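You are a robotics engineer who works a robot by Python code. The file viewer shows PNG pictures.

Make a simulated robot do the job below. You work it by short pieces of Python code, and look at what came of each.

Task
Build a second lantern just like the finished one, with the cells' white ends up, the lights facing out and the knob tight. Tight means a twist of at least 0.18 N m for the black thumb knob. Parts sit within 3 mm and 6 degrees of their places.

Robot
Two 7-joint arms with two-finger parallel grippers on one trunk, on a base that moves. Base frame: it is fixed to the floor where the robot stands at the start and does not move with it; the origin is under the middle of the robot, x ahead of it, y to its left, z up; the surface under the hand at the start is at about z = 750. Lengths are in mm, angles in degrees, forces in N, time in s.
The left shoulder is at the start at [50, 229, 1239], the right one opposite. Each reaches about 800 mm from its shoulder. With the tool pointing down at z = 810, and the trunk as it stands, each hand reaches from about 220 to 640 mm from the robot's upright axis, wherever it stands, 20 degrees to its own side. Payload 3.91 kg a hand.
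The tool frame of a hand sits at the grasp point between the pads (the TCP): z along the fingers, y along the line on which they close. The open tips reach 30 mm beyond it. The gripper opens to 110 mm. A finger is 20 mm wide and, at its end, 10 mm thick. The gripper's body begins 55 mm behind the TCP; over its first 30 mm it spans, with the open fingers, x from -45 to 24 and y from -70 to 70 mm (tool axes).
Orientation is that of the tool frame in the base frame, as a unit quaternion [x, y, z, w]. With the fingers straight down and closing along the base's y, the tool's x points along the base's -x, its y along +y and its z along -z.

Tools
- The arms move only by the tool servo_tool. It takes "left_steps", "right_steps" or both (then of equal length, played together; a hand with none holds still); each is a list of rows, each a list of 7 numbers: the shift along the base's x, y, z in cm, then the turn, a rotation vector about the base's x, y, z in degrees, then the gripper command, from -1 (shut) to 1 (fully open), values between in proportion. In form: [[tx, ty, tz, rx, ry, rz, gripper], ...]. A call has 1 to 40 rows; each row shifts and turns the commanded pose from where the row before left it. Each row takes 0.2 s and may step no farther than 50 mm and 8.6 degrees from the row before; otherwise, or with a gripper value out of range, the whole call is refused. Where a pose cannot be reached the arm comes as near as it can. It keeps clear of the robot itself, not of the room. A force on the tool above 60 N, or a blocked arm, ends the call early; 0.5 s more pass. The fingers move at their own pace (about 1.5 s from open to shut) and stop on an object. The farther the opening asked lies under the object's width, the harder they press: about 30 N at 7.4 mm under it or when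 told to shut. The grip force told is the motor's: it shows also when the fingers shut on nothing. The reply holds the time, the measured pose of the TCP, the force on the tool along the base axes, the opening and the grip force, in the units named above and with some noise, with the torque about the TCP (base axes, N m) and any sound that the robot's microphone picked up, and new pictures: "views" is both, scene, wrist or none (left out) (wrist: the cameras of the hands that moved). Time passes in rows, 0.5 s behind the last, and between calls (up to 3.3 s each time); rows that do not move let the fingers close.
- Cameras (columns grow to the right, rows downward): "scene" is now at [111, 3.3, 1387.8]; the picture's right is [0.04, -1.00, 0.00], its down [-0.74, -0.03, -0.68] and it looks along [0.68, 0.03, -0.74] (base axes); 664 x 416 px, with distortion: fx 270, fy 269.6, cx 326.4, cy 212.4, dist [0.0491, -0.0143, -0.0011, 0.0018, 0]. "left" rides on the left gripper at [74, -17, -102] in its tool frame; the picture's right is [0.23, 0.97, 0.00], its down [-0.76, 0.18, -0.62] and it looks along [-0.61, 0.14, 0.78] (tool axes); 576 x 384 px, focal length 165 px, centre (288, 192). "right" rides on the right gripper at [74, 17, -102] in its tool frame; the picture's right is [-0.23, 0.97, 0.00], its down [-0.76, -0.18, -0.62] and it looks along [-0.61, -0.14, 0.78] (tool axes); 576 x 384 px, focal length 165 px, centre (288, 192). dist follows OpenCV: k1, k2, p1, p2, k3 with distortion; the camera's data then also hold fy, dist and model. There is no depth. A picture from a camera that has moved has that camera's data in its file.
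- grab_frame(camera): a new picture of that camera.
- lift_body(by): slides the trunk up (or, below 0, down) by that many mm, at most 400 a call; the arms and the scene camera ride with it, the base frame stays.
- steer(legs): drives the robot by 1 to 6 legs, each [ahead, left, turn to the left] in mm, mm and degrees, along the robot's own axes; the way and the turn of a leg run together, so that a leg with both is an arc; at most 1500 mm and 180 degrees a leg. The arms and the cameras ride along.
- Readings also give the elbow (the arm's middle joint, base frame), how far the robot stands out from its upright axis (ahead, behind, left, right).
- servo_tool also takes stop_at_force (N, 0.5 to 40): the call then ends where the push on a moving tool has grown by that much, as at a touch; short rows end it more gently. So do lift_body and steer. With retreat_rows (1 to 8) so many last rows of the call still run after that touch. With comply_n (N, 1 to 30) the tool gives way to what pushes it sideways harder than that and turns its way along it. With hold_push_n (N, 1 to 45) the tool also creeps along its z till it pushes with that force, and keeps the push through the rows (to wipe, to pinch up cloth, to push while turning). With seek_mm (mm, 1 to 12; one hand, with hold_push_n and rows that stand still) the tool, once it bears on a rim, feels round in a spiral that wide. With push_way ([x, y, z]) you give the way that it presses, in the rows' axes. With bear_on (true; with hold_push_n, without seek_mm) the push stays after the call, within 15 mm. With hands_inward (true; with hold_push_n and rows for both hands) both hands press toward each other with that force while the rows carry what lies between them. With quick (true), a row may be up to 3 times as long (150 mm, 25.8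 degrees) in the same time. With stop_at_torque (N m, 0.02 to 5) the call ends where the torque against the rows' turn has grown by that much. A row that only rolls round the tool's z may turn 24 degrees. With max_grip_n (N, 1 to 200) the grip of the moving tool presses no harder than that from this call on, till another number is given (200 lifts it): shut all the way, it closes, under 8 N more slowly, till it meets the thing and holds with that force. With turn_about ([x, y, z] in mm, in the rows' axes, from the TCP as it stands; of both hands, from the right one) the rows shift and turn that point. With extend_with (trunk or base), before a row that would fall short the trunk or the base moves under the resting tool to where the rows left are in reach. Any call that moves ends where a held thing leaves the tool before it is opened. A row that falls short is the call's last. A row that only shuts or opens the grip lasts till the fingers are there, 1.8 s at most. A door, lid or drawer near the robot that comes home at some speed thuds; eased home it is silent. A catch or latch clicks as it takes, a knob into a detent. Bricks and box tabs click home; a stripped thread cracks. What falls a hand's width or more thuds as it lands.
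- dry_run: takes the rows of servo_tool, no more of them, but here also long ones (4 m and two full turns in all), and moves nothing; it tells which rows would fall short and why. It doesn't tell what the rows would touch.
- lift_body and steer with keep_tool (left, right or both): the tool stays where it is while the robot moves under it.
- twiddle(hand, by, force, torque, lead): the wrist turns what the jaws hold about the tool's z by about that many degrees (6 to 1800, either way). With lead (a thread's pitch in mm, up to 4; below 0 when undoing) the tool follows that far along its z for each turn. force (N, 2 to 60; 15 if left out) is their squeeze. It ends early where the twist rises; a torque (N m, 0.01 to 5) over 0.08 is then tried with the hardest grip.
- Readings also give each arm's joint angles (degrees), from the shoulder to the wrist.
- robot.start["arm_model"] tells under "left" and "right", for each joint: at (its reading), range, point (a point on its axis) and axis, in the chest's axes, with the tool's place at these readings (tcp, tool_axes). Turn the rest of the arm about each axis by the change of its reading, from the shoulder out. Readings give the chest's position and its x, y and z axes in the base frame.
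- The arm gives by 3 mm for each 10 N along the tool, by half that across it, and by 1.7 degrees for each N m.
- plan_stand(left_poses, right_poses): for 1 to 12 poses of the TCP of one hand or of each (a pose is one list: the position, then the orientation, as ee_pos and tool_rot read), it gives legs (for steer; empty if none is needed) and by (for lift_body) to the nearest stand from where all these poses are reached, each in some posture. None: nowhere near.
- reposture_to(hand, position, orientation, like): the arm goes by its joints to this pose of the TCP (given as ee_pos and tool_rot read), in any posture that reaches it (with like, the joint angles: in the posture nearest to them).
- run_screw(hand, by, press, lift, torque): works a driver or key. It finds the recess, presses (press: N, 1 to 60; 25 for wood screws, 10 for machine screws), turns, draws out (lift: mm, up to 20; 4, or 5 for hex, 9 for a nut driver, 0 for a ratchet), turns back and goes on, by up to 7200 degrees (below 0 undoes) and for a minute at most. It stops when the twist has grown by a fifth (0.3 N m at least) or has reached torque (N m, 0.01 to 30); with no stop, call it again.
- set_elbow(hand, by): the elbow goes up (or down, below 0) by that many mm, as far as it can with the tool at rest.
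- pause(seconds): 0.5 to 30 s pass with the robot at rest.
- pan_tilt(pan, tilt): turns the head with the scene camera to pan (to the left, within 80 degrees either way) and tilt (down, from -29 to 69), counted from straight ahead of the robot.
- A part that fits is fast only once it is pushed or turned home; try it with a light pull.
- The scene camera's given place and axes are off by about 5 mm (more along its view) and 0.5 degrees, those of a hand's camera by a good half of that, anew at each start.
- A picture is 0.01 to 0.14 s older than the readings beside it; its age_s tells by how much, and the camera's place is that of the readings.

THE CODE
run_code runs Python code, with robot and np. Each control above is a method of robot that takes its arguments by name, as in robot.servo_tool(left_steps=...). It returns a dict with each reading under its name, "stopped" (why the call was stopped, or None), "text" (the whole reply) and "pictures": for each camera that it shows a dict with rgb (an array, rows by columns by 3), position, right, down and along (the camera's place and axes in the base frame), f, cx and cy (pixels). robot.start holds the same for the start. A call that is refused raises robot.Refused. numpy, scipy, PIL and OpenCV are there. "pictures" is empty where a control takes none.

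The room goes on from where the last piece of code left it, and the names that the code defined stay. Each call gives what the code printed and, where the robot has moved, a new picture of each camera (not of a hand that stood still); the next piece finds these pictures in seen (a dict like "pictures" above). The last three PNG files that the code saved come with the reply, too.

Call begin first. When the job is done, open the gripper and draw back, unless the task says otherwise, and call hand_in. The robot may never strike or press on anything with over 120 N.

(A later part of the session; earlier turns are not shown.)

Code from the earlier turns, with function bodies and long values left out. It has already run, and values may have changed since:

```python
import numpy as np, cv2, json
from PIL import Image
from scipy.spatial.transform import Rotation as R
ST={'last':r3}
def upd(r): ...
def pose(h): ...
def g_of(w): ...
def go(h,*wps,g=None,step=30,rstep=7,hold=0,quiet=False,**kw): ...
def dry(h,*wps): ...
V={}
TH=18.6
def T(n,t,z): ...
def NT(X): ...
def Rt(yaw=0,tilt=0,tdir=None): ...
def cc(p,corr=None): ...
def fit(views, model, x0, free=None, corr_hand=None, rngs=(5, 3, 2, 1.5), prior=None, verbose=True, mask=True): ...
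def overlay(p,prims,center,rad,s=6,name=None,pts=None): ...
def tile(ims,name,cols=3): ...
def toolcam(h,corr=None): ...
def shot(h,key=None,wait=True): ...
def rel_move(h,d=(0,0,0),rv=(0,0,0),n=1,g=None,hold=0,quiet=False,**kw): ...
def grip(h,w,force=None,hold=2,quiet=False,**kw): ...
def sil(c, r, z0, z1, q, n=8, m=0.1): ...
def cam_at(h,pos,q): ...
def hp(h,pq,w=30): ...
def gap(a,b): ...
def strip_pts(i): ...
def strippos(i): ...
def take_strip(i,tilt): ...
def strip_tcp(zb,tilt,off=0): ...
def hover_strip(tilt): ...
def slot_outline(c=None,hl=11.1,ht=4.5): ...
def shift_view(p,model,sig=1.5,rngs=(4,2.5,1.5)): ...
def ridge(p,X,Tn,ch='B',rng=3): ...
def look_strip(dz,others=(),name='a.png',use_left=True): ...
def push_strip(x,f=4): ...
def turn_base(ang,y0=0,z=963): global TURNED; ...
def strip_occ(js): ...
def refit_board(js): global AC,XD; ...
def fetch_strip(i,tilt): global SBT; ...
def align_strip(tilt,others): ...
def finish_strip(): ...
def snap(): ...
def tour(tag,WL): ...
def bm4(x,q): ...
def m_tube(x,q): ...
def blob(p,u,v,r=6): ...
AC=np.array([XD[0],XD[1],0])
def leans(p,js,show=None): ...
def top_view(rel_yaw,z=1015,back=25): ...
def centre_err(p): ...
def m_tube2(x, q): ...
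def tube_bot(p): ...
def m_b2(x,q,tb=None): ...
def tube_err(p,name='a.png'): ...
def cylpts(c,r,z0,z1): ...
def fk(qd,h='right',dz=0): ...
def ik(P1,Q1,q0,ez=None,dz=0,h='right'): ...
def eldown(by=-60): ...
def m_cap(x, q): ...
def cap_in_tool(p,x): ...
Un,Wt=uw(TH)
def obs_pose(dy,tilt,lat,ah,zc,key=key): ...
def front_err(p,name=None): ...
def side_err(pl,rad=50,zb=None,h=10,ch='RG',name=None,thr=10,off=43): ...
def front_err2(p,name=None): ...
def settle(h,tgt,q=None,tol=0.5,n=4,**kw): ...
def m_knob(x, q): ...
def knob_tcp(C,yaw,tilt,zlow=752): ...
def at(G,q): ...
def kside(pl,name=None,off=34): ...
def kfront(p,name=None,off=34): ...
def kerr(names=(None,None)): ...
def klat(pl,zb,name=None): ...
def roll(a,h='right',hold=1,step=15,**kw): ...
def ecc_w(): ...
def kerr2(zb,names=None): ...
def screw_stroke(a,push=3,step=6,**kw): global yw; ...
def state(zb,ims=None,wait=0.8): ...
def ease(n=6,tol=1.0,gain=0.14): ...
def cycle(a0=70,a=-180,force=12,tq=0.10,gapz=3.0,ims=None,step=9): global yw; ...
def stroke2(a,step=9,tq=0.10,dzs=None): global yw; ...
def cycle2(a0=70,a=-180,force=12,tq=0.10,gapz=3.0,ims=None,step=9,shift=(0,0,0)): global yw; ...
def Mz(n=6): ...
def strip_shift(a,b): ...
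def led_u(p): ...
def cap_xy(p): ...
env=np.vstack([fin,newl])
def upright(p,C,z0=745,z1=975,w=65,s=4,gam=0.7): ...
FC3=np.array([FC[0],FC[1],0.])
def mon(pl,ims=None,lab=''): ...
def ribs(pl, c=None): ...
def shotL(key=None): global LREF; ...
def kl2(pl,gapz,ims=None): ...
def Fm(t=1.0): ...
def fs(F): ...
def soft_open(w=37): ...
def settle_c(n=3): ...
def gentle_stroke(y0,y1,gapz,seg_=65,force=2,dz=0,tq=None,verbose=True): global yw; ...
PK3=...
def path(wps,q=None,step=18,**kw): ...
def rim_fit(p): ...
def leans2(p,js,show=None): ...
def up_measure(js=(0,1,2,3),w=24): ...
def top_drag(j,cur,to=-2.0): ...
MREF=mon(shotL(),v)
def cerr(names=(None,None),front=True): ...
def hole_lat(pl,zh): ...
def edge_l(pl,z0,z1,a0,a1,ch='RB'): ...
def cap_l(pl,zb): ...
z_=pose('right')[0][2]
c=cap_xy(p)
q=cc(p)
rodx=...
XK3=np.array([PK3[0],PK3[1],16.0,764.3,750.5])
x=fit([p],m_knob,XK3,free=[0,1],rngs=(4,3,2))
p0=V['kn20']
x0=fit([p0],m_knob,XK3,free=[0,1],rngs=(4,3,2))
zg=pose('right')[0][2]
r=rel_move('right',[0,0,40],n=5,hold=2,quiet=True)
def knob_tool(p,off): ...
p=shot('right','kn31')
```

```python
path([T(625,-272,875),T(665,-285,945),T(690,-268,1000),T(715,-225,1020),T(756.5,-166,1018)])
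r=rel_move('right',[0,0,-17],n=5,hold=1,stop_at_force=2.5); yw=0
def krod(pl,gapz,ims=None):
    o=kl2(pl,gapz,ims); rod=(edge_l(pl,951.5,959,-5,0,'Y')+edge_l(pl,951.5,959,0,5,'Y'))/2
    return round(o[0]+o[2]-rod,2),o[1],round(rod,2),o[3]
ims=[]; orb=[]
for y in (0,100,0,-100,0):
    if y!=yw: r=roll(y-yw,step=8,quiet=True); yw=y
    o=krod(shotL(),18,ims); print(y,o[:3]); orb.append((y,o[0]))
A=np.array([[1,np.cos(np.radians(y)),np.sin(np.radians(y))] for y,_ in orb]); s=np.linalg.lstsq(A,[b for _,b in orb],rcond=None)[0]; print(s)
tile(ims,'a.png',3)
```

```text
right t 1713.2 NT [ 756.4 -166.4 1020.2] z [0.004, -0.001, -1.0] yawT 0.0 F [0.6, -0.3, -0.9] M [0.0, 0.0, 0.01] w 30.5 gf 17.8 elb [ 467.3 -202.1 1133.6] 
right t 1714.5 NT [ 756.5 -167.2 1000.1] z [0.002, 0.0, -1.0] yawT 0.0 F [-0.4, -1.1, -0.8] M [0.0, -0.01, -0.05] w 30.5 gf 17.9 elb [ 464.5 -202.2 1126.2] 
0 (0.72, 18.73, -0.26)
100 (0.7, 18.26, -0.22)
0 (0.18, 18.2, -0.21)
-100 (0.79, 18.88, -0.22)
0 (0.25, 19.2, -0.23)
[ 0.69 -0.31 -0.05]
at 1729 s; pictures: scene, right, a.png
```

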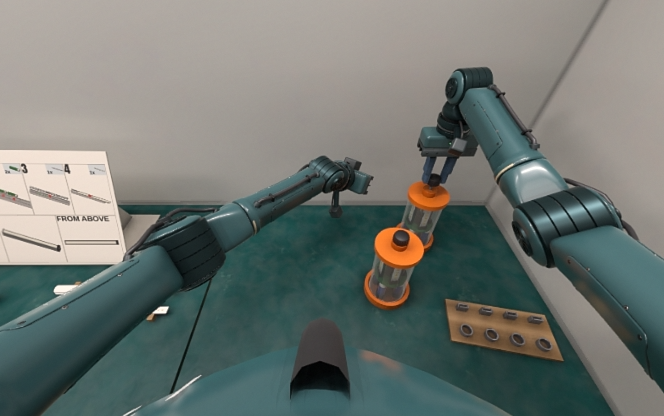

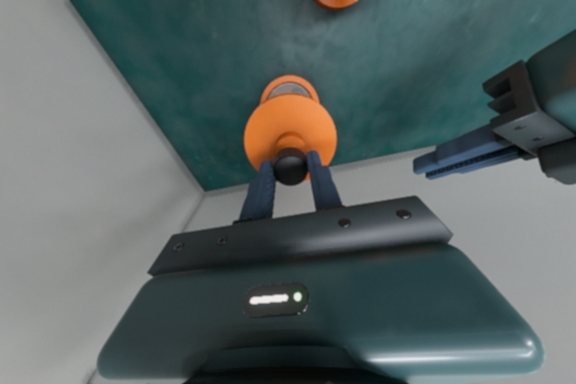

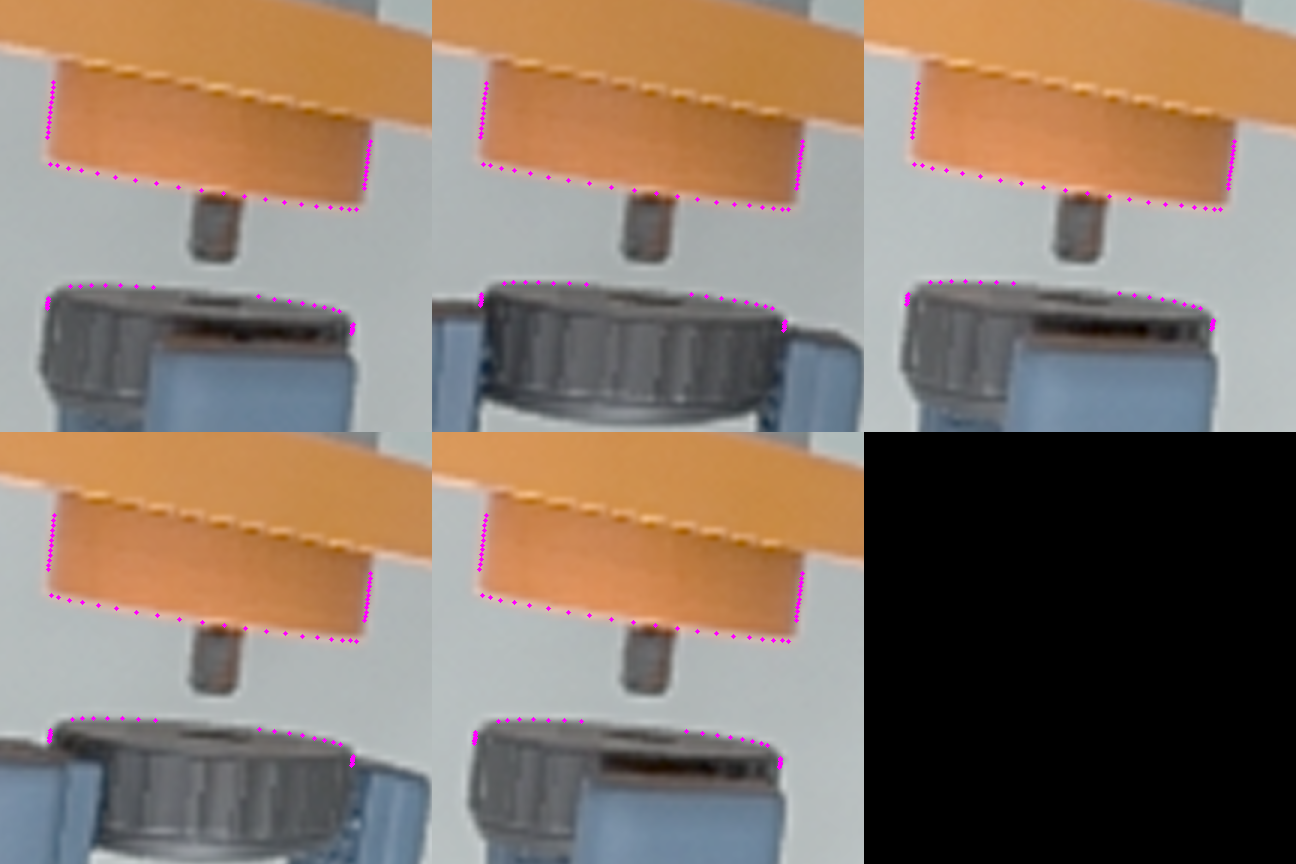

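```python
r=rel_move('right',[0,0,-4.5],n=3,hold=1,stop_at_force=2.5,quiet=True)
def kerr3(gapz):
    pl=shotL(); o=krod(pl,gapz); l=o[3]; p=shot('right'); e=kfront(p,None,off=p['tp'][2]-(949.5+o[1])); et=e@Wt+0.3
    en=(-o[0]-(l@Wt)*et)/(l@Un); print('left',o[:3],'=> n,t',round(en,2),round(et,2)); return Un*en+Wt*et
for k in range(4):
    e=kerr3(14.5)
    if np.linalg.norm(e)<0.25: break
    r=rel_move('right',e*0.7,n=2,hold=1,quiet=True)
```

```text
knob-tcp [-0.02  0.92] cap [768.5   83.99  50.68] [ 755.2 -165.5    0. ] err NT -0.97 0.19 tcp [ 755.8 -166.6  998.8]
left (0.37, 14.42, -0.23) => n,t -0.51 0.49
knob-tcp [-0.04  0.82] cap [768.52  83.98  50.71] [ 755.2 -165.5    0. ] err NT -1.0 0.29 tcp [ 755.9 -166.6  998.8]
left (0.39, 14.43, -0.24) => n,t -0.56 0.59
knob-tcp [-1.44  0.02] cap [768.22  83.49  50.46] [ 754.7 -165.9    0. ] err NT 0.02 0.17 tcp [ 756.1 -166.6  996.9]
left (-0.66, 14.45, -0.22) => n,t 0.56 0.47
knob-tcp [-0.34  0.5 ] cap [769.7   82.81  50.87] [ 755.9 -167.     0. ] err NT 0.01 -0.72 tcp [ 756.1 -166.9  998.3]
left (-0.4, 14.49, -0.22) => n,t 0.52 -0.42
at 1737 s; pictures: scene, right
```

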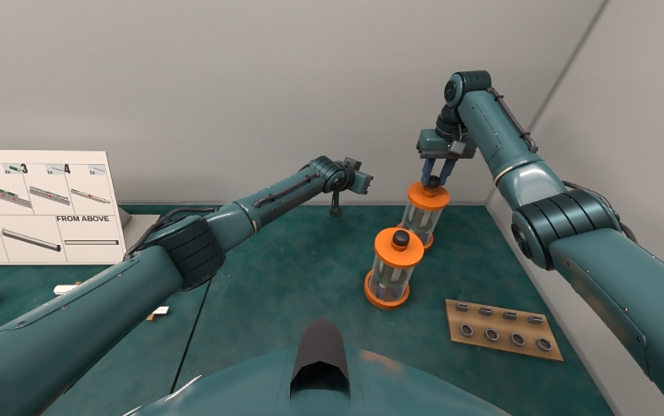

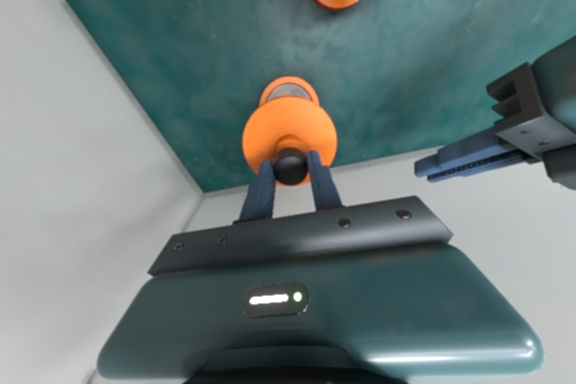

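```python
for k in range(3):
    r=rel_move('right',e*0.5,n=2,hold=1,quiet=True); e=kerr3(14.5)
    if np.linalg.norm(e)<0.35: break
gz_=14.5
for dz in (3.5,1.5,1.5,2,2.5):
    r=rel_move('right',[0,0,-dz],n=int(dz*4),hold=0,stop_at_force=2.5,comply_n=1,quiet=True); gz_-=dz
    F=Fm(); pl=shotL(); o=kl2(pl,gz_); print(gz_,fs(F),o[:3],r['stopped']); mon(pl)
    if r['stopped'] or F[2]>1.8: break
```

```text
knob-tcp [-1.75  0.21] cap [768.72  83.86  50.48] [ 755.3 -165.7    0. ] err NT -0.74 0.4 tcp [ 757.6 -166.9  996.9]
left (0.27, 14.07, -0.23) => n,t -0.46 0.7
knob-tcp [-0.71  0.99] cap [769.44  84.37  50.75] [ 756.2 -165.5    0. ] err NT -0.79 -0.59 tcp [ 757.3 -166.   997.7]
left (0.45, 14.08, -0.23) => n,t -0.39 -0.29
knob-tcp [-0.68  0.81] cap [769.12  84.03  50.59] [ 755.8 -165.7    0. ] err NT 0.2 -0.68 tcp [ 755.9 -166.   997.3]
left (-0.49, 14.02, -0.25) => n,t 0.6 -0.38
11.0 F n 0.1 t 0.2 z 0.1 (-0.03, 11.89, -0.75) None
   strips (foot x, top offset): j0 -23.0 0.0  j2 (25.2, 0.2)  j1 (-6.3, 0.1)  j3 (11.5, 0.0)
9.5 F n 0.5 t 0.7 z 0.0 (-0.02, 10.87, -0.77) None
   strips (foot x, top offset): j0 -23.0 0.0  j2 (25.2, 0.2)  j1 (-6.3, 0.1)  j3 (11.5, 0.0)
8.0 F n -1.3 t 0.3 z -0.2 (0.07, 8.8, -0.75) None
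   strips (foot x, top offset): j0 -23.0 0.0  j2 (25.2, 0.1)  j1 (-6.3, 0.1)  j3 (11.5, 0.0)
6.0 F n 0.6 t -0.4 z -1.2 (0.06, 7.63, -0.75) None
   strips (foot x, top offset): j0 -23.0 0.0  j2 (25.2, 0.2)  j1 (-6.3, 0.1)  j3 (11.5, 0.0)
3.5 F n 0.4 t -0.7 z 0.1 (0.08, 5.39, -0.79) None
   strips (foot x, top offset): j0 -23.0 0.0  j2 (25.2, 0.2)  j1 (-6.3, 0.1)  j3 (11.5, 0.0)
at 1760 s; pictures: scene, right
```

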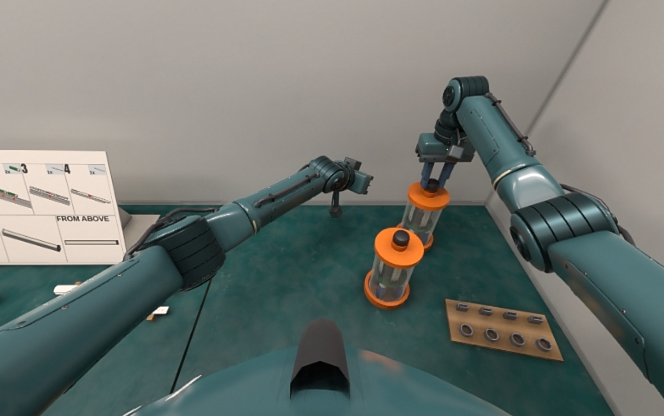

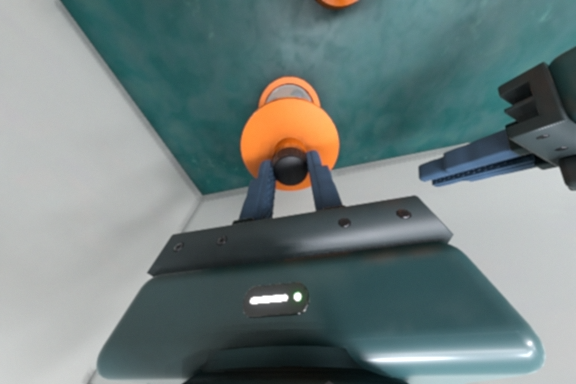

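```python
r=rel_move('right',[0,0,-2.2],n=10,hold=0,stop_at_force=2.0,comply_n=1,quiet=True)
F=Fm(); pl=shotL(); o=kl2(pl,4.2); print(fs(F),o[:3],r['stopped']); mon(pl)
def changed(m):
    return abs(m['j0'][1]-MREF['j0'][1])>1.5 or abs(m['j2'][1]-MREF['j2'][1])>1.5 or abs(m['j1'][1]-0.1)>0.55 or abs(m['j3'][1]-0.0)>0.55
gz_=o[1]
for k in range(3):
    r=rel_move('right',rv=[0,0,-48],n=10,hold=0,quiet=True,comply_n=1,hold_push_n=2); yw-=48; gz_-=0.13
    F=np.array(r['right_ft_force']); pl=shotL(); o=kl2(pl,gz_); print(yw,'Mz',r['right_moment'][2],fs(F),o[:3],r['stopped']); m=mon(pl)
    if r['stopped'] or changed(m): break
```

```text
F n 1.3 t -0.0 z -0.9 (0.55, 4.05, -0.95) stopped in row 6 (right hand): the force on the tool changed by as much as was asked; the commanded pose now lies on the row's line, as far along as the tool got
   strips (foot x, top offset): j0 -22.9 -0.2  j2 (25.5, -0.0)  j1 (-6.0, 0.0)  j3 (11.4, 0.4)
-48 Mz 0.08 F n 0.3 t -1.4 z 1.0 (0.54, 3.8, -0.67) None
   strips (foot x, top offset): j0 -23.0 0.0  j2 (25.2, 0.1)  j1 (-6.3, 0.1)  j3 (11.5, 0.0)
-96 Mz 0.03 F n 1.2 t -0.8 z 1.4 (0.45, 3.68, -0.63) None
   strips (foot x, top offset): j0 -23.0 0.0  j2 (25.0, 0.4)  j1 (-6.3, 0.0)  j3 (11.2, 0.4)
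-144 Mz 0.04 F n 0.6 t -1.0 z 2.2 (0.52, 3.6, -0.65) None
   strips (foot x, top offset): j0 -23.0 0.0  j2 (25.0, 0.4)  j1 (-6.3, 0.1)  j3 (11.2, 0.4)
at 1772 s; pictures: scene, right
```

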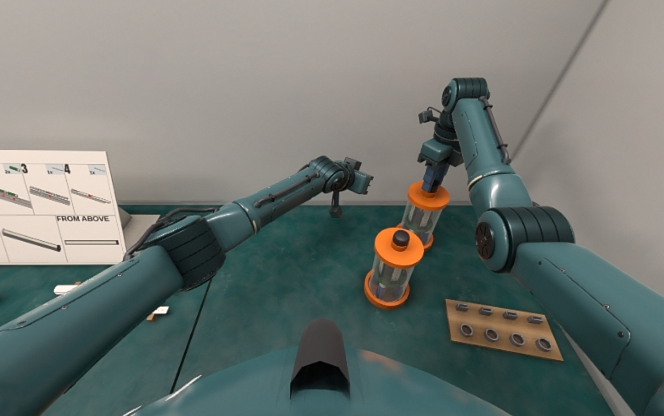

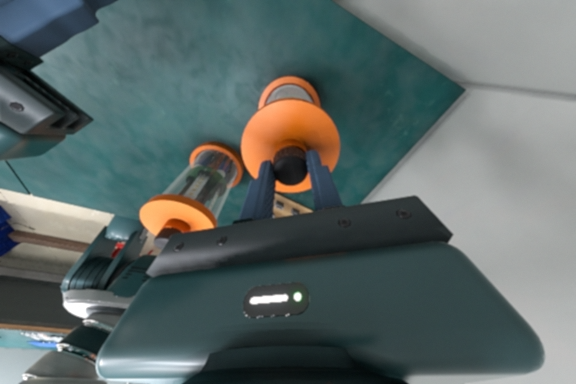

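```python
for f_ in (1,2,4):
    r=grip('left',45,force=200,hold=1,quiet=True); w1=r['left_grip_width']; t1=r['time_s']
    r=upd(robot.servo_tool(left_steps=[[0.001,0,0,0,0,0,-1.0]],max_grip_n=f_)); w2=r['left_grip_width']; t2=r['time_s']
    r=upd(robot.pause(seconds=0.5)); w3=r['left_grip_width']; t3=r['time_s']
    print(f_,w1,w2,w3,round(t2-t1,2),round(t3-t2,2),'per finger mm/s',round((w2-w3)/(t3-t2)/2,1))
r=grip('left',11.5,force=200,hold=2,quiet=True)
pl=shotL(); print(kl2(pl,3.6)[:3]); mon(pl);
```

```text
1 45.4 0.0 0.0 3.0 0.5 per finger mm/s 0.0
2 45.5 0.0 0.0 3.0 0.5 per finger mm/s 0.0
4 45.5 0.0 0.0 3.2 0.5 per finger mm/s 0.0
(0.62, 3.57, -0.14)
   strips (foot x, top offset): j0 -23.5 0.0  j2 (24.7, 0.1)  j1 (-6.8, 0.1)  j3 (11.0, 0.0)
at 1787 s; pictures: scene
```

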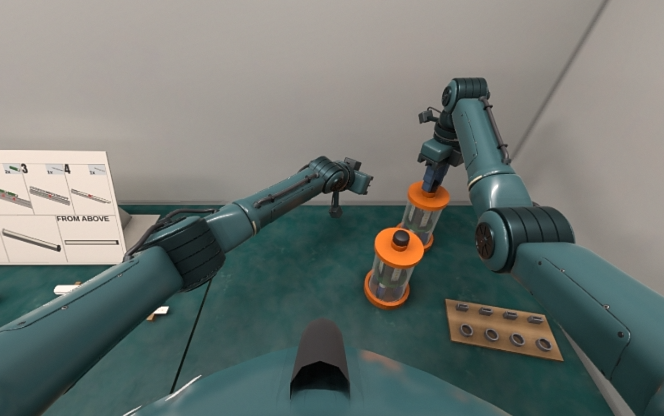

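```python
def gstroke(y0,y1,gapz,force=2,dz=0,nseg=2):
    global yw
    settle_c()
    r=grip('right',0,force=2,hold=2,quiet=True)
    r=grip('right',37,hold=2,quiet=True); m=mon(shotL())
    if changed(m): return None
    if dz: rel_move('right',[0,0,dz],n=1,quiet=True)
    r=roll(y0-yw,step=12,quiet=True); yw=y0
    r=grip('right',0,force=force,hold=2,quiet=True); F=Fm(0.6)
    print(' closed',r['right_grip_width'],fs(F),'z',r['right_ee_pos'][2]); m=mon(shotL())
    if changed(m): return None
    a=(y1-y0)/nseg
    for k in range(nseg):
        r=rel_move('right',rv=[0,0,a],n=int(np.ceil(abs(a)/6.5)),hold=0,quiet=True,comply_n=1); yw+=a; gapz+=a/360
        pl=shotL(); o=kl2(pl,gapz)
        print('  ',round(yw),'Mz',r['right_moment'][2],fs(np.array(r['right_ft_force'])),'gap',o[1],'z',r['right_ee_pos'][2],r['stopped']); m=mon(pl)
        if changed(m): return None
    return gapz
g_=gstroke(100,-145,3.55,dz=1.0)
if g_: g_=gstroke(100,-145,g_)
ims=[]; pl=shotL(); print(g_,kl2(pl,g_ or 2.5,ims)[:3]); v=[]; mon(pl,v); tile(ims,'a.png',1); tile(v,'b.png',1)
```

```text
strips (foot x, top offset): j0 -23.5 0.0  j2 (24.7, 0.4)  j1 (-6.5, -0.4)  j3 (11.0, 0.0)
 closed 31.5 F n -2.5 t -0.1 z -0.4 z 987.7
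   strips (foot x, top offset): j0 -23.5 0.0  j2 (24.7, 0.1)  j1 (-6.8, -0.3)  j3 (11.0, 0.0)
   -22 Mz 0.04 F n 0.2 t 0.8 z -0.4 gap 3.22 z 985.7 None
   strips (foot x, top offset): j0 -23.5 0.0  j2 (24.7, 0.2)  j1 (-6.7, -0.1)  j3 (11.0, 0.0)
   -145 Mz 0.01 F n 0.9 t -0.0 z -0.2 gap 2.93 z 985.5 None
   strips (foot x, top offset): j0 -23.5 0.0  j2 (24.7, 0.1)  j1 (-6.8, 0.1)  j3 (11.0, 0.0)
   strips (foot x, top offset): j0 -23.5 0.0  j2 (24.7, 0.2)  j1 (-6.7, -0.1)  j3 (11.0, 0.0)
 closed 31.5 F n 1.6 t 0.6 z 0.1 z 987.9
   strips (foot x, top offset): j0 -23.3 -0.1  j2 (25.0, -0.0)  j1 (-6.5, 0.0)  j3 (11.1, 0.2)
   -22 Mz 0.01 F n 0.6 t 2.1 z 0.2 gap 2.65 z 986.9 None
   strips (foot x, top offset): j0 -23.3 -0.1  j2 (25.0, -0.0)  j1 (-6.5, 0.0)  j3 (11.1, 0.2)
   -145 Mz 0.03 F n 0.9 t -0.3 z 0.2 gap 2.19 z 986.3 None
   strips (foot x, top offset): j0 -23.5 0.0  j2 (24.7, 0.4)  j1 (-6.7, -0.1)  j3 (11.0, 0.0)
2.188888888888889 (0.0, 2.19, -0.23)
   strips (foot x, top offset): j0 -23.5 -0.3  j2 (24.7, 0.4)  j1 (-6.7, -0.1)  j3 (11.0, 0.0)
at 1829 s; pictures: scene, a.png, b.png
```

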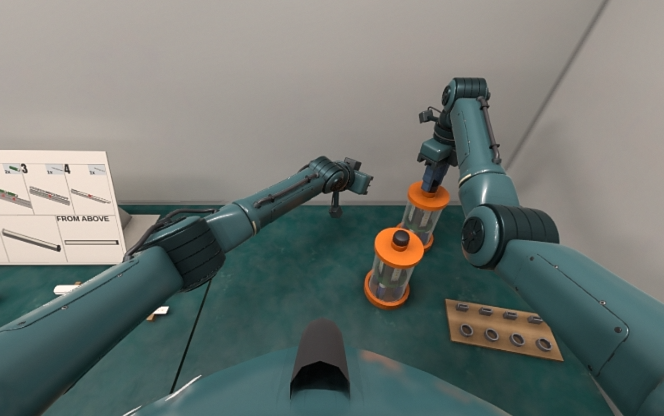

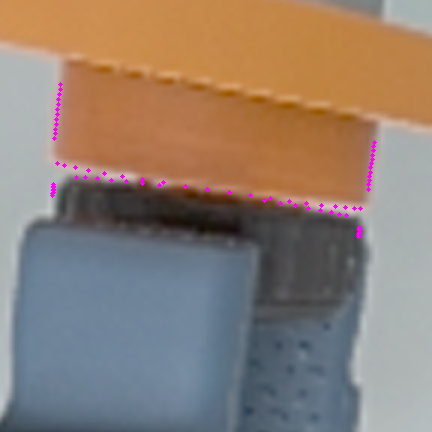

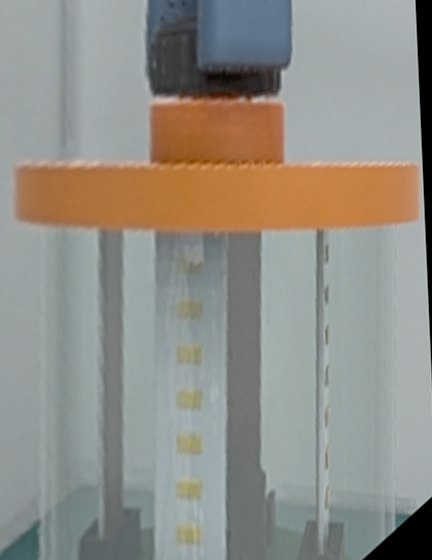

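```python
g_=gstroke(100,-145,g_,dz=-1.2)
if g_: g_=gstroke(100,-145,g_)
ims=[]; pl=shotL(); print(g_,kl2(pl,g_ or 1,ims)[:3]); v=[]; mon(pl,v); tile(ims,'a.png',1); tile(v,'b.png',1)
```

```text
strips (foot x, top offset): j0 -23.5 0.0  j2 (24.7, 0.3)  j1 (-6.7, -0.1)  j3 (11.0, 0.0)
 closed 31.2 F n -0.1 t -0.4 z 0.2 z 985.1
   strips (foot x, top offset): j0 -23.5 0.0  j2 (24.7, 0.2)  j1 (-6.7, -0.1)  j3 (11.0, 0.0)
   -22 Mz 0.07 F n 0.7 t -0.1 z 0.4 gap 1.85 z 984.8 None
   strips (foot x, top offset): j0 -23.5 0.0  j2 (24.7, 0.2)  j1 (-6.7, -0.1)  j3 (11.0, 0.0)
   -145 Mz 0.04 F n -1.2 t -1.1 z 0.0 gap 1.51 z 984.9 None
   strips (foot x, top offset): j0 -23.5 0.0  j2 (24.7, 0.1)  j1 (-6.8, 0.1)  j3 (11.0, 0.0)
   strips (foot x, top offset): j0 -23.5 0.0  j2 (24.7, 0.2)  j1 (-6.7, -0.1)  j3 (11.0, 0.0)
 closed 31.8 F n 1.3 t 0.5 z 0.3 z 985.7
   strips (foot x, top offset): j0 -23.3 -0.1  j2 (25.0, -0.0)  j1 (-6.5, 0.0)  j3 (11.2, 0.1)
   -22 Mz 0.03 F n -0.0 t -1.4 z -0.1 gap 1.17 z 985.0 None
   strips (foot x, top offset): j0 -23.5 0.0  j2 (24.7, 0.1)  j1 (-6.8, 0.1)  j3 (11.0, 0.0)
   -145 Mz 0.03 F n 0.2 t 1.0 z 0.0 gap 0.83 z 984.8 None
   strips (foot x, top offset): j0 -23.3 -0.1  j2 (25.0, -0.0)  j1 (-6.5, -0.3)  j3 (11.1, 0.2)
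0.8277777777777783 (0.0, 0.83, -0.28)
   strips (foot x, top offset): j0 -23.3 -0.1  j2 (25.0, -0.0)  j1 (-6.5, 0.0)  j3 (11.2, 0.1)
at 1874 s; pictures: scene, a.png, b.png
```

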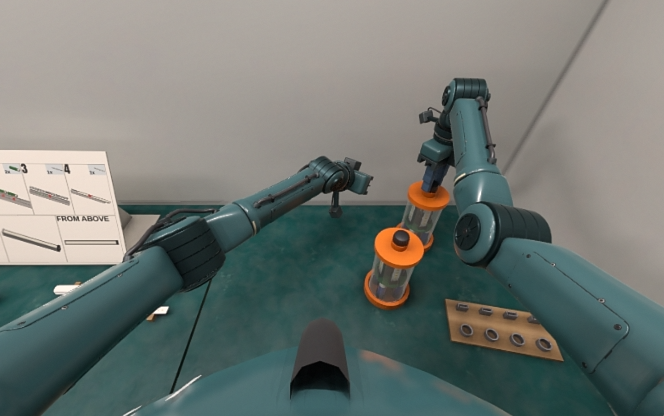

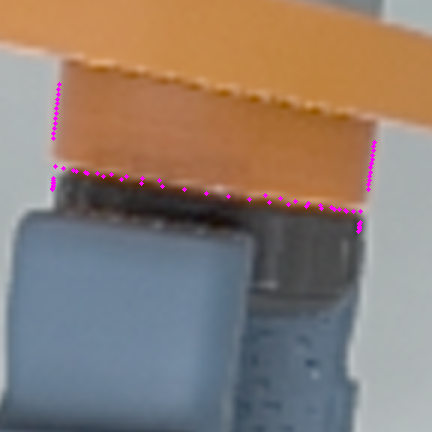

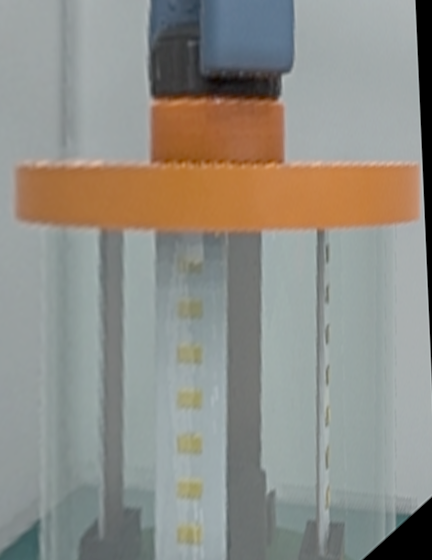

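```python
print(NT(ST['last']['right_elbow']))
settle_c(); r=grip('right',37,hold=2,quiet=True); mon(shotL())
rel_move('right',[0,0,-1.3],n=1,quiet=True)
r=roll(100-yw,step=12,quiet=True); yw=100
r=grip('right',0,force=2,hold=2,quiet=True); F=settle_c(); r=grip('right',0,force=10,hold=2,quiet=True); print(fs(Fm()),r['right_grip_width'],r['right_ee_pos'][2]); mon(shotL())
for k in range(8):
    r=rel_move('right',d=[0,0,-30/360],rv=[0,0,-30],n=6,hold=0,quiet=True,comply_n=1); yw-=30
    print(yw,'M',r['right_moment'],fs(np.array(r['right_ft_force'])),r['right_grip_width'],r['stopped']); m=mon(shotL())
    if r['right_moment'][2]>0.1 or changed(m) or r['stopped']: break
P,Q=pose('right'); xx=Q.apply([-1,0,0]); print('true yaw',np.degrees(np.arctan2(xx[1],xx[0]))-TH)
```

```text
[ 467.9 -130.3 1110.4]
   strips (foot x, top offset): j0 -23.5 0.0  j2 (24.7, 0.2)  j1 (-6.7, -0.1)  j3 (11.0, 0.0)
F n 0.6 t -0.4 z 0.8 31.3 983.7
   strips (foot x, top offset): j0 -23.5 0.0  j2 (24.7, 0.3)  j1 (-6.7, -0.1)  j3 (11.0, 0.0)
70 M [0.03, 0.0, 0.06] F n 0.2 t -0.2 z 0.1 31.3 None
   strips (foot x, top offset): j0 -23.5 -0.3  j2 (24.7, 0.4)  j1 (-6.7, -0.1)  j3 (11.0, 0.0)
40 M [0.02, 0.01, 0.01] F n 0.7 t -0.9 z -0.4 31.3 None
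   strips (foot x, top offset): j0 -23.5 0.0  j2 (24.7, 0.2)  j1 (-6.7, -0.1)  j3 (11.0, 0.0)
10 M [0.03, 0.0, 0.05] F n 2.0 t -0.8 z -0.7 31.3 None
   strips (foot x, top offset): j0 -23.4 -0.2  j2 (24.7, 0.4)  j1 (-6.7, -0.1)  j3 (10.9, 0.4)
-20 M [0.05, -0.03, 0.05] F n 1.0 t -3.0 z 0.1 31.3 None
   strips (foot x, top offset): j0 -23.5 0.0  j2 (24.7, 0.1)  j1 (-6.8, 0.1)  j3 (11.0, 0.0)
-50 M [0.01, 0.01, 0.03] F n 0.9 t 0.8 z 0.4 31.3 None
   strips (foot x, top offset): j0 -23.5 0.0  j2 (24.7, 0.2)  j1 (-6.7, -0.1)  j3 (11.0, 0.0)
-80 M [-0.02, 0.01, 0.02] F n -0.5 t -1.2 z 0.5 31.3 None
   strips (foot x, top offset): j0 -23.5 0.0  j2 (24.7, 0.2)  j1 (-6.7, -0.1)  j3 (11.0, 0.0)
-110 M [-0.02, 0.01, 0.05] F n -0.3 t 0.2 z -0.1 31.3 None
   strips (foot x, top offset): j0 -23.3 -0.1  j2 (25.0, -0.0)  j1 (-6.5, 0.0)  j3 (11.2, 0.1)
-140 M [0.0, 0.03, 0.04] F n -0.5 t 0.5 z 0.9 31.3 None
   strips (foot x, top offset): j0 -23.3 -0.1  j2 (25.0, -0.0)  j1 (-6.5, -0.4)  j3 (11.2, 0.1)
true yaw -140.0345820166856
at 1904 s; pictures: scene, right
```

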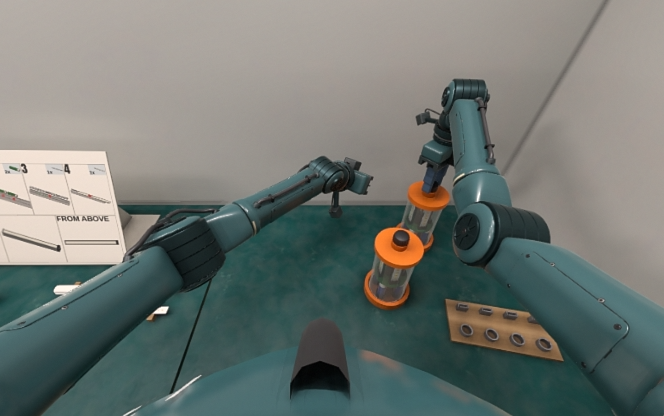

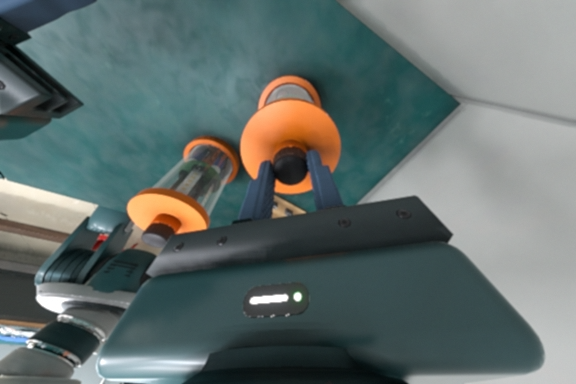

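```python
settle_c(); r=grip('right',0,force=2,hold=2,quiet=True); r=grip('right',37,hold=2,quiet=True); mon(shotL())
r=roll(100-yw,step=12,quiet=True); yw=100
r=grip('right',0,force=2,hold=2,quiet=True); F=settle_c(); r=grip('right',0,force=10,hold=2,quiet=True); F=settle_c(1); r=grip('right',0,force=200,hold=2,quiet=True)
print(fs(Fm()),r['right_grip_width'],r['right_grasp_force'],r['right_ee_pos'][2]); m0=mon(shotL())
def rot_of(m): return m['j1'][0]-(m['j0'][0]+m['j2'][0])/2
for k in range(18):
    r=rel_move('right',d=[0,0,-12/360],rv=[0,0,-12],n=4,hold=0,quiet=True,comply_n=1); yw-=12
    print(yw,'M',r['right_moment'],fs(np.array(r['right_ft_force'])),r['right_grip_width'],r['stopped'],[l for l in r['text'].split('\n') if not l.startswith(('left_','right','chest','trunk','robot','stands','head','time','stops'))],end=''); m=mon(shotL())
    if r['right_moment'][2]>0.26 or changed(m) or r['stopped'] or abs(rot_of(m)-rot_of(m0))>1.2: break
P,Q=pose('right'); xx=Q.apply([-1,0,0]); print('true yaw',np.degrees(np.arctan2(xx[1],xx[0]))-TH)
```

```text
strips (foot x, top offset): j0 -23.5 0.0  j2 (24.7, 0.2)  j1 (-6.7, -0.1)  j3 (11.0, 0.0)
F n -0.6 t -0.6 z -0.1 29.9 28.8 985.0
   strips (foot x, top offset): j0 -23.5 0.0  j2 (24.7, 0.2)  j1 (-6.7, -0.1)  j3 (11.0, 0.0)
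88 M [-0.03, -0.07, 0.02] F n -0.8 t 0.2 z -0.1 29.9 None []   strips (foot x, top offset): j0 -23.5 0.0  j2 (24.7, 0.1)  j1 (-6.8, 0.1)  j3 (11.0, 0.0)
76 M [-0.02, 0.0, 0.03] F n 0.8 t -0.4 z -0.1 29.9 None []   strips (foot x, top offset): j0 -23.5 -0.3  j2 (24.7, 0.2)  j1 (-6.7, -0.1)  j3 (11.0, 0.0)
64 M [-0.02, -0.01, 0.02] F n 0.1 t -0.1 z -0.5 29.9 None []   strips (foot x, top offset): j0 -23.5 0.0  j2 (24.7, 0.2)  j1 (-6.7, -0.1)  j3 (11.0, 0.0)
52 M [0.04, 0.0, 0.07] F n 0.0 t 0.6 z 0.2 29.9 None []   strips (foot x, top offset): j0 -23.5 0.0  j2 (24.7, 0.1)  j1 (-6.8, 0.1)  j3 (11.0, 0.0)
40 M [0.0, -0.04, 0.12] F n -2.4 t -0.0 z 0.1 29.9 None []   strips (foot x, top offset): j0 -23.6 0.2  j2 (24.5, -0.0)  j1 (-7.0, 0.0)  j3 (10.7, 0.2)
28 M [0.01, 0.02, 0.16] F n -0.5 t -0.3 z -0.6 29.9 None []   strips (foot x, top offset): j0 -23.5 0.0  j2 (24.7, 0.1)  j1 (-6.8, 0.0)  j3 (11.0, 0.0)
16 M [0.03, 0.01, 0.19] F n 0.1 t -0.6 z -0.7 29.9 None []   strips (foot x, top offset): j0 -23.5 0.0  j2 (24.7, 0.1)  j1 (-6.8, 0.0)  j3 (11.0, 0.0)
4 M [0.02, 0.02, 0.27] F n -0.9 t 0.3 z 1.0 29.9 None []   strips (foot x, top offset): j0 -23.5 -0.3  j2 (24.7, 0.1)  j1 (-6.8, 0.1)  j3 (11.0, 0.3)
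true yaw 4.1326987956495564
at 1938 s; pictures: scene, right
```

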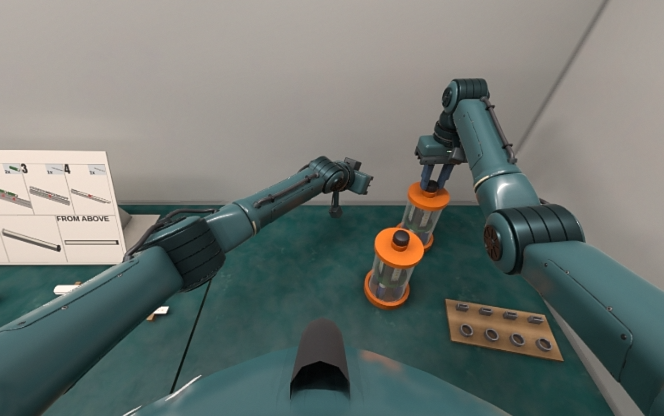

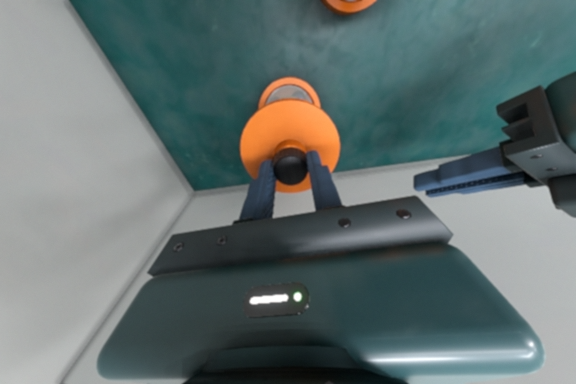

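```python
r=rel_move('right',d=[0,0,-10/360],rv=[0,0,-10],n=4,hold=0,quiet=True,comply_n=1); yw-=10
print(yw,'M',r['right_moment'],fs(np.array(r['right_ft_force'])),r['right_grip_width'],r['stopped'],[l for l in r['text'].split('\n') if not l.startswith(('left_','right','chest','trunk','robot','stands','head','time','stops'))]); m=mon(shotL())
F=settle_c(); print(fs(F))
for f_ in (12,5,2): r=grip('right',0,force=f_,hold=2,quiet=True)
F=settle_c(1); print(fs(F))
r=grip('right',37,hold=2,quiet=True); mon(shotL()); r=grip('right',60,hold=2,quiet=True)
r=rel_move('right',[0,0,60],n=8,hold=1)
pl=shotL('f3'); mon(pl); Image.fromarray(upright(pl,AC,z0=820,z1=975,w=55,s=6)).save('a.png')
```

```text
-6 M [0.01, -0.02, 0.32] F n -0.4 t -0.9 z 0.0 29.9 None []
   strips (foot x, top offset): j0 -23.5 0.0  j2 (24.7, 0.1)  j1 (-7.0, 0.0)  j3 (10.9, 0.5)
F n -0.5 t -0.3 z 0.2
F n -0.9 t -0.1 z -0.2
   strips (foot x, top offset): j0 -23.5 -0.3  j2 (24.7, 0.1)  j1 (-7.0, 0.0)  j3 (11.1, 0.2)
right t 1950.3 NT [ 754.3 -166.8 1045.7] z [-0.0, 0.004, -1.0] yawT -6.1 F [1.0, 1.0, 0.7] M [-0.01, -0.02, 0.0] w 60.2 gf 0.0 elb [ 474.3 -169.6 1138.5] 
   strips (foot x, top offset): j0 -23.5 -0.3  j2 (24.7, 0.1)  j1 (-7.0, 0.0)  j3 (11.1, 0.2)
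at 1951 s; pictures: scene, right, a.png
```

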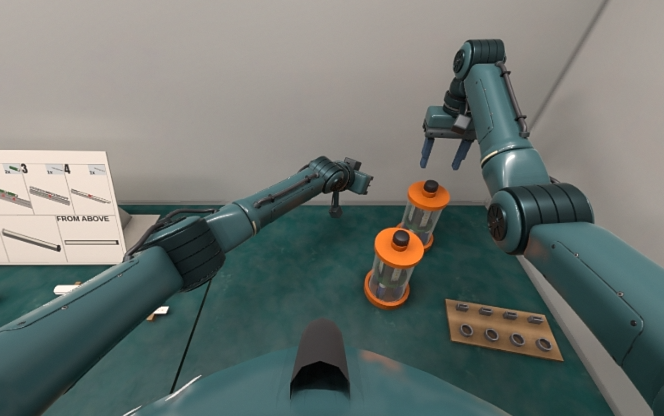

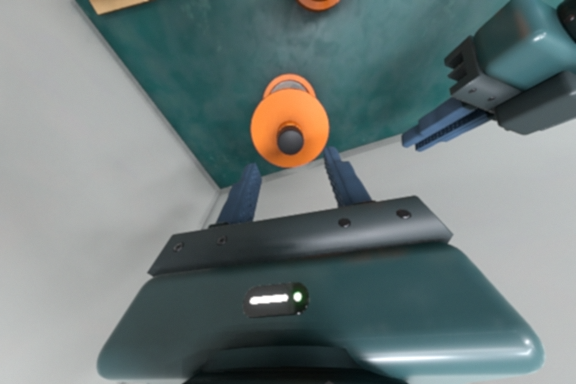

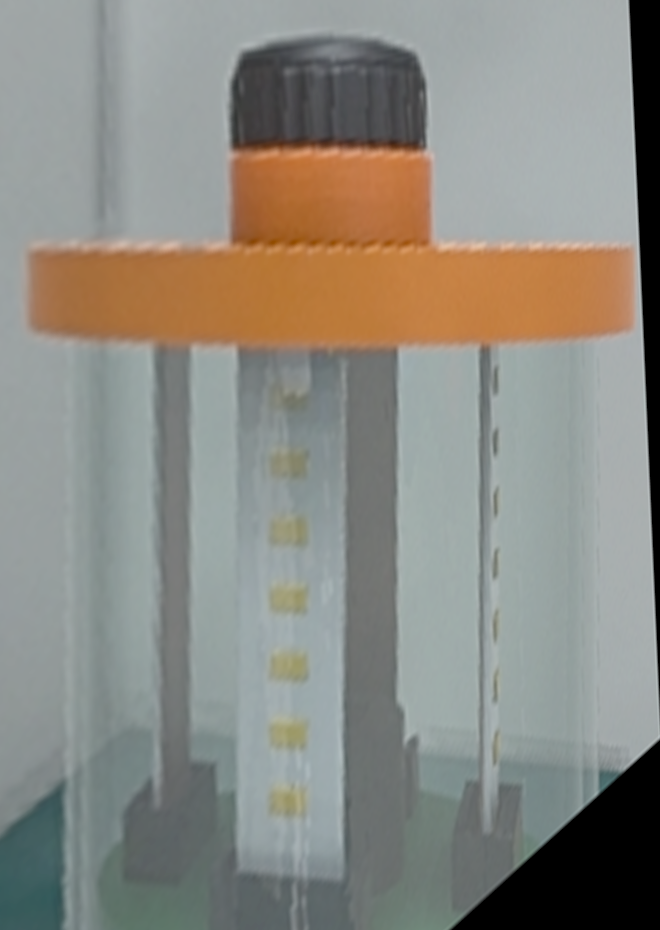

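```python
LREF=None
OP3=cam_at('left',T(605,150,885),Rt(-50,72)); mid=(T(765,80,975),Rt(-42,62))
envall=np.vstack([env,hp('right',pose('right'),60)])
P0=pose('left')
from scipy.spatial.transform import Slerp
def pgap(a,b): 
    s=Slerp([0,1],R.concatenate([a[1],b[1]])); return round(min(gap(envall,hp('left',(a[0]+(b[0]-a[0])*t,s(t)),12)) for t in np.linspace(0,1,8)))
print(pgap(P0,mid),pgap(mid,OP3),NT(OP3[0])); dry('left',mid,OP3)
r=go('left',mid,OP3,step=18,rstep=5,hold=2)
pl=shot('left','f4')
tile([upright(pl,AC,z0=745,z1=975,w=62,s=4),upright(pl,FC3,z0=745,z1=975,w=62,s=4)],'a.png',2)
```

```text
74 74 [696.   69.9 923.7]
every row is in reach
left t 1953.4 NT [696.3  67.6 924.6] z [0.811, -0.493, -0.314] yawT -50.0 F [-0.3, -0.1, 0.9] M [0.03, 0.03, -0.03] w 11.9 gf 0.0 elb [ 385.7  435.1 1025.1]
at 1954 s; pictures: scene, left, a.png
```

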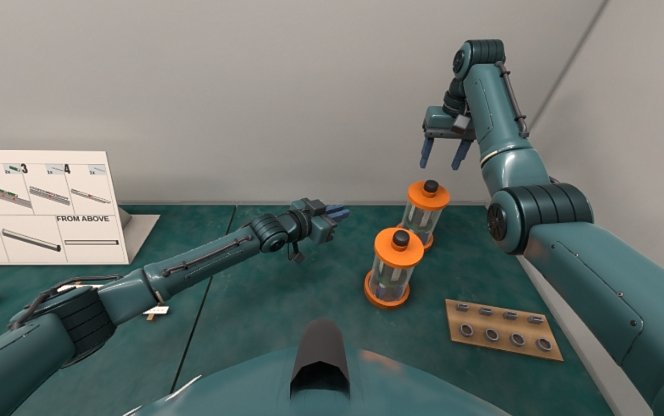

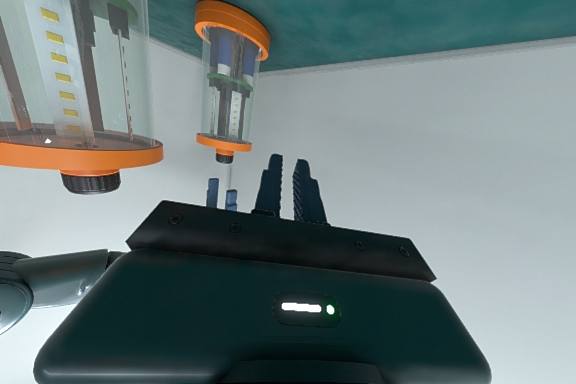

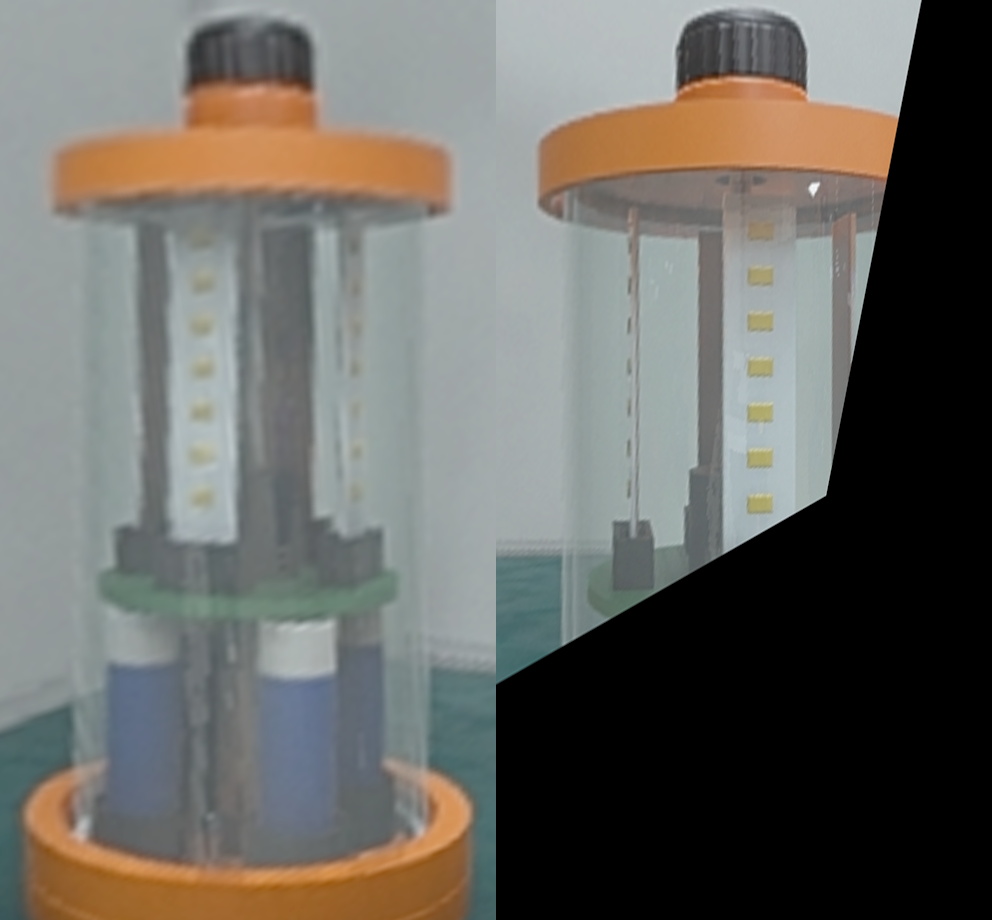

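```python
r=go('left',(T(620,200,1000),Rt(-35,50)),(T(520,330,1060),Rt(-15,35)),step=30,g=g_of(80),max_grip_n=200)
for wp in [(T(735,-150,1100),Rt(0,12)),(T(680,-120,1130),Rt(0,30)),(T(630,-100,1150),Rt(0,45))]:
    r=go('right',wp,step=20,g=g_of(90),max_grip_n=200)
    if r['stopped'] or NT(r['right_elbow'])[1]<-320: break
r=upd(robot.pause(seconds=3))
print(gap(env,hp('right',pose('right'),90)),gap(env,hp('left',pose('left'),80)))
p=shot('right','end'); 
b=fit([p],lambda y,q:m_b2(y,q),AC[:2],rngs=(4,3,2,1.5)); print('base',b,'from its start',np.linalg.norm(b-[800.3,101]))
s=robot.grab_frame(camera='scene')['pictures']['scene']['rgb']
Image.fromarray(cv2.resize(s[150:370,330:600],None,fx=4,fy=4,interpolation=cv2.INTER_CUBIC)).save('a.png')
```

```text
left t 1956.8 NT [ 517.9  332.5 1057.7] z [0.573, 0.036, -0.819] yawT -14.8 F [0.5, 0.0, 0.7] M [-0.01, -0.01, 0.0] w 80.0 gf 0.1 elb [ 262.2  614.7 1149.5] 
right t 1958.1 NT [ 734.8 -148.4 1101.8] z [0.2, 0.061, -0.978] yawT -0.2 F [-0.2, 1.0, -1.0] M [0.01, -0.02, -0.01] w 90.3 gf 0.1 elb [ 457.  -218.2 1119.8] 
right t 1959.4 NT [ 679.6 -121.8 1127.5] z [0.475, 0.168, -0.864] yawT 0.2 F [0.0, 0.6, 0.1] M [0.0, 0.03, 0.02] w 90.3 gf 0.0 elb [ 420.4 -277.8 1095. ] 
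right t 1960.4 NT [ 629.3  -98.9 1149.1] z [0.669, 0.221, -0.71] yawT -0.0 F [0.5, 0.6, -0.1] M [0.01, 0.0, -0.02] w 90.3 gf 0.0 elb [ 394.4 -314.  1099.1] 
159.94803511206325 308.89780990276927
n/med: [(17, 0.14)]
base [770.    84.74] from its start 34.390643692055384
at 1964 s; pictures: scene, right, left, a.png
```

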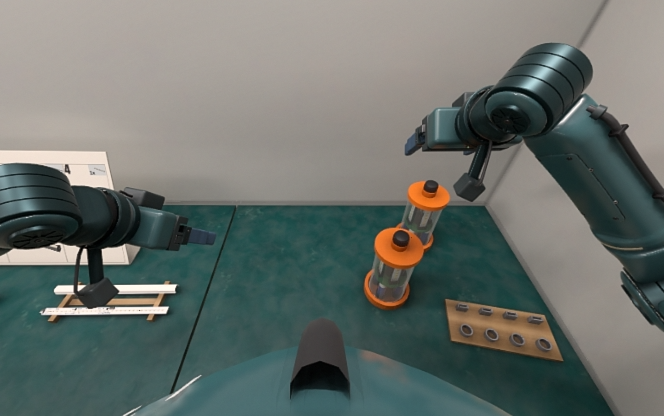

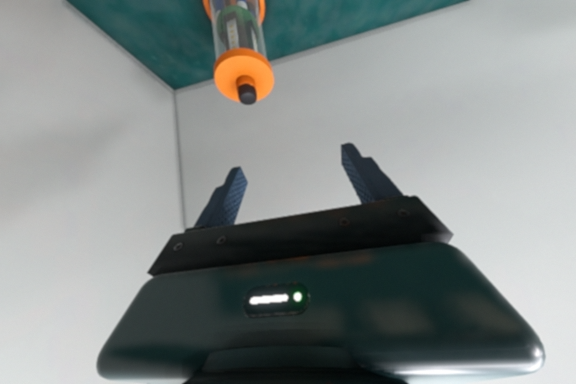

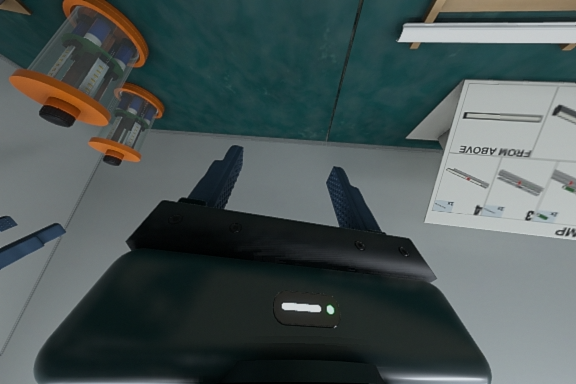

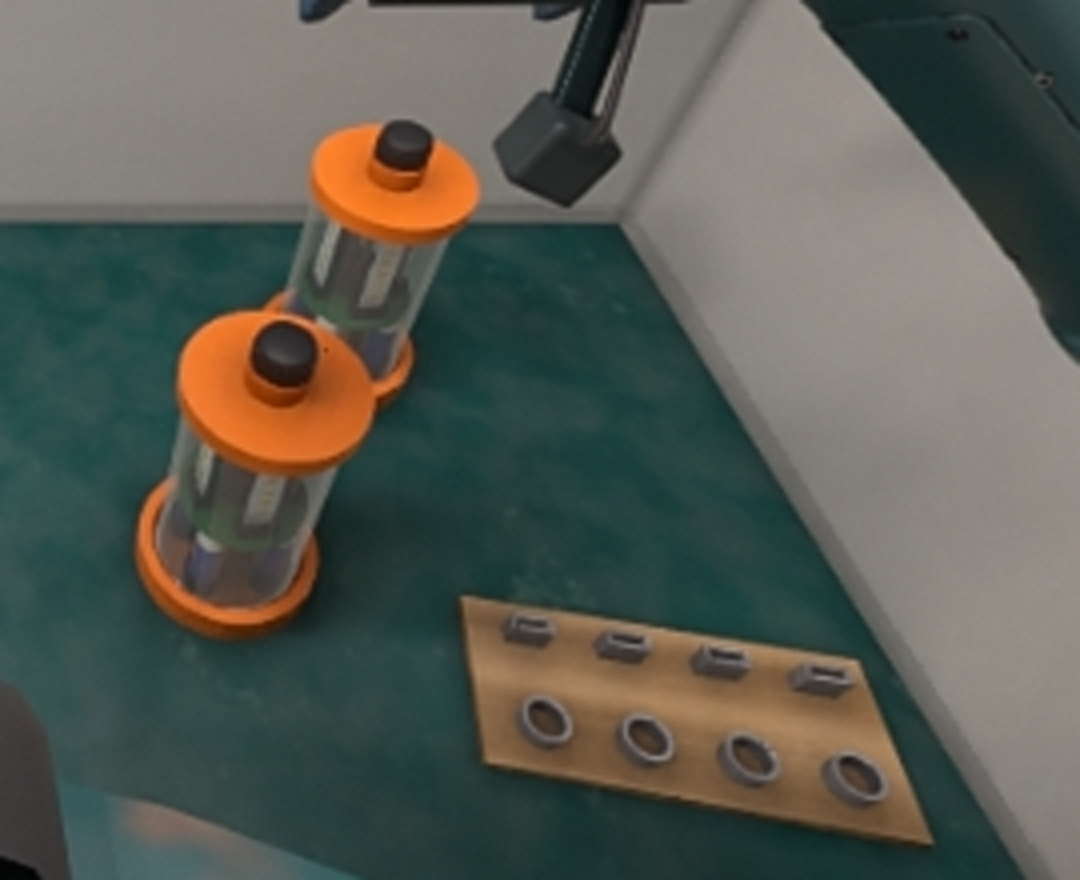

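Request:
hand_in()

```text
Handed in.
```

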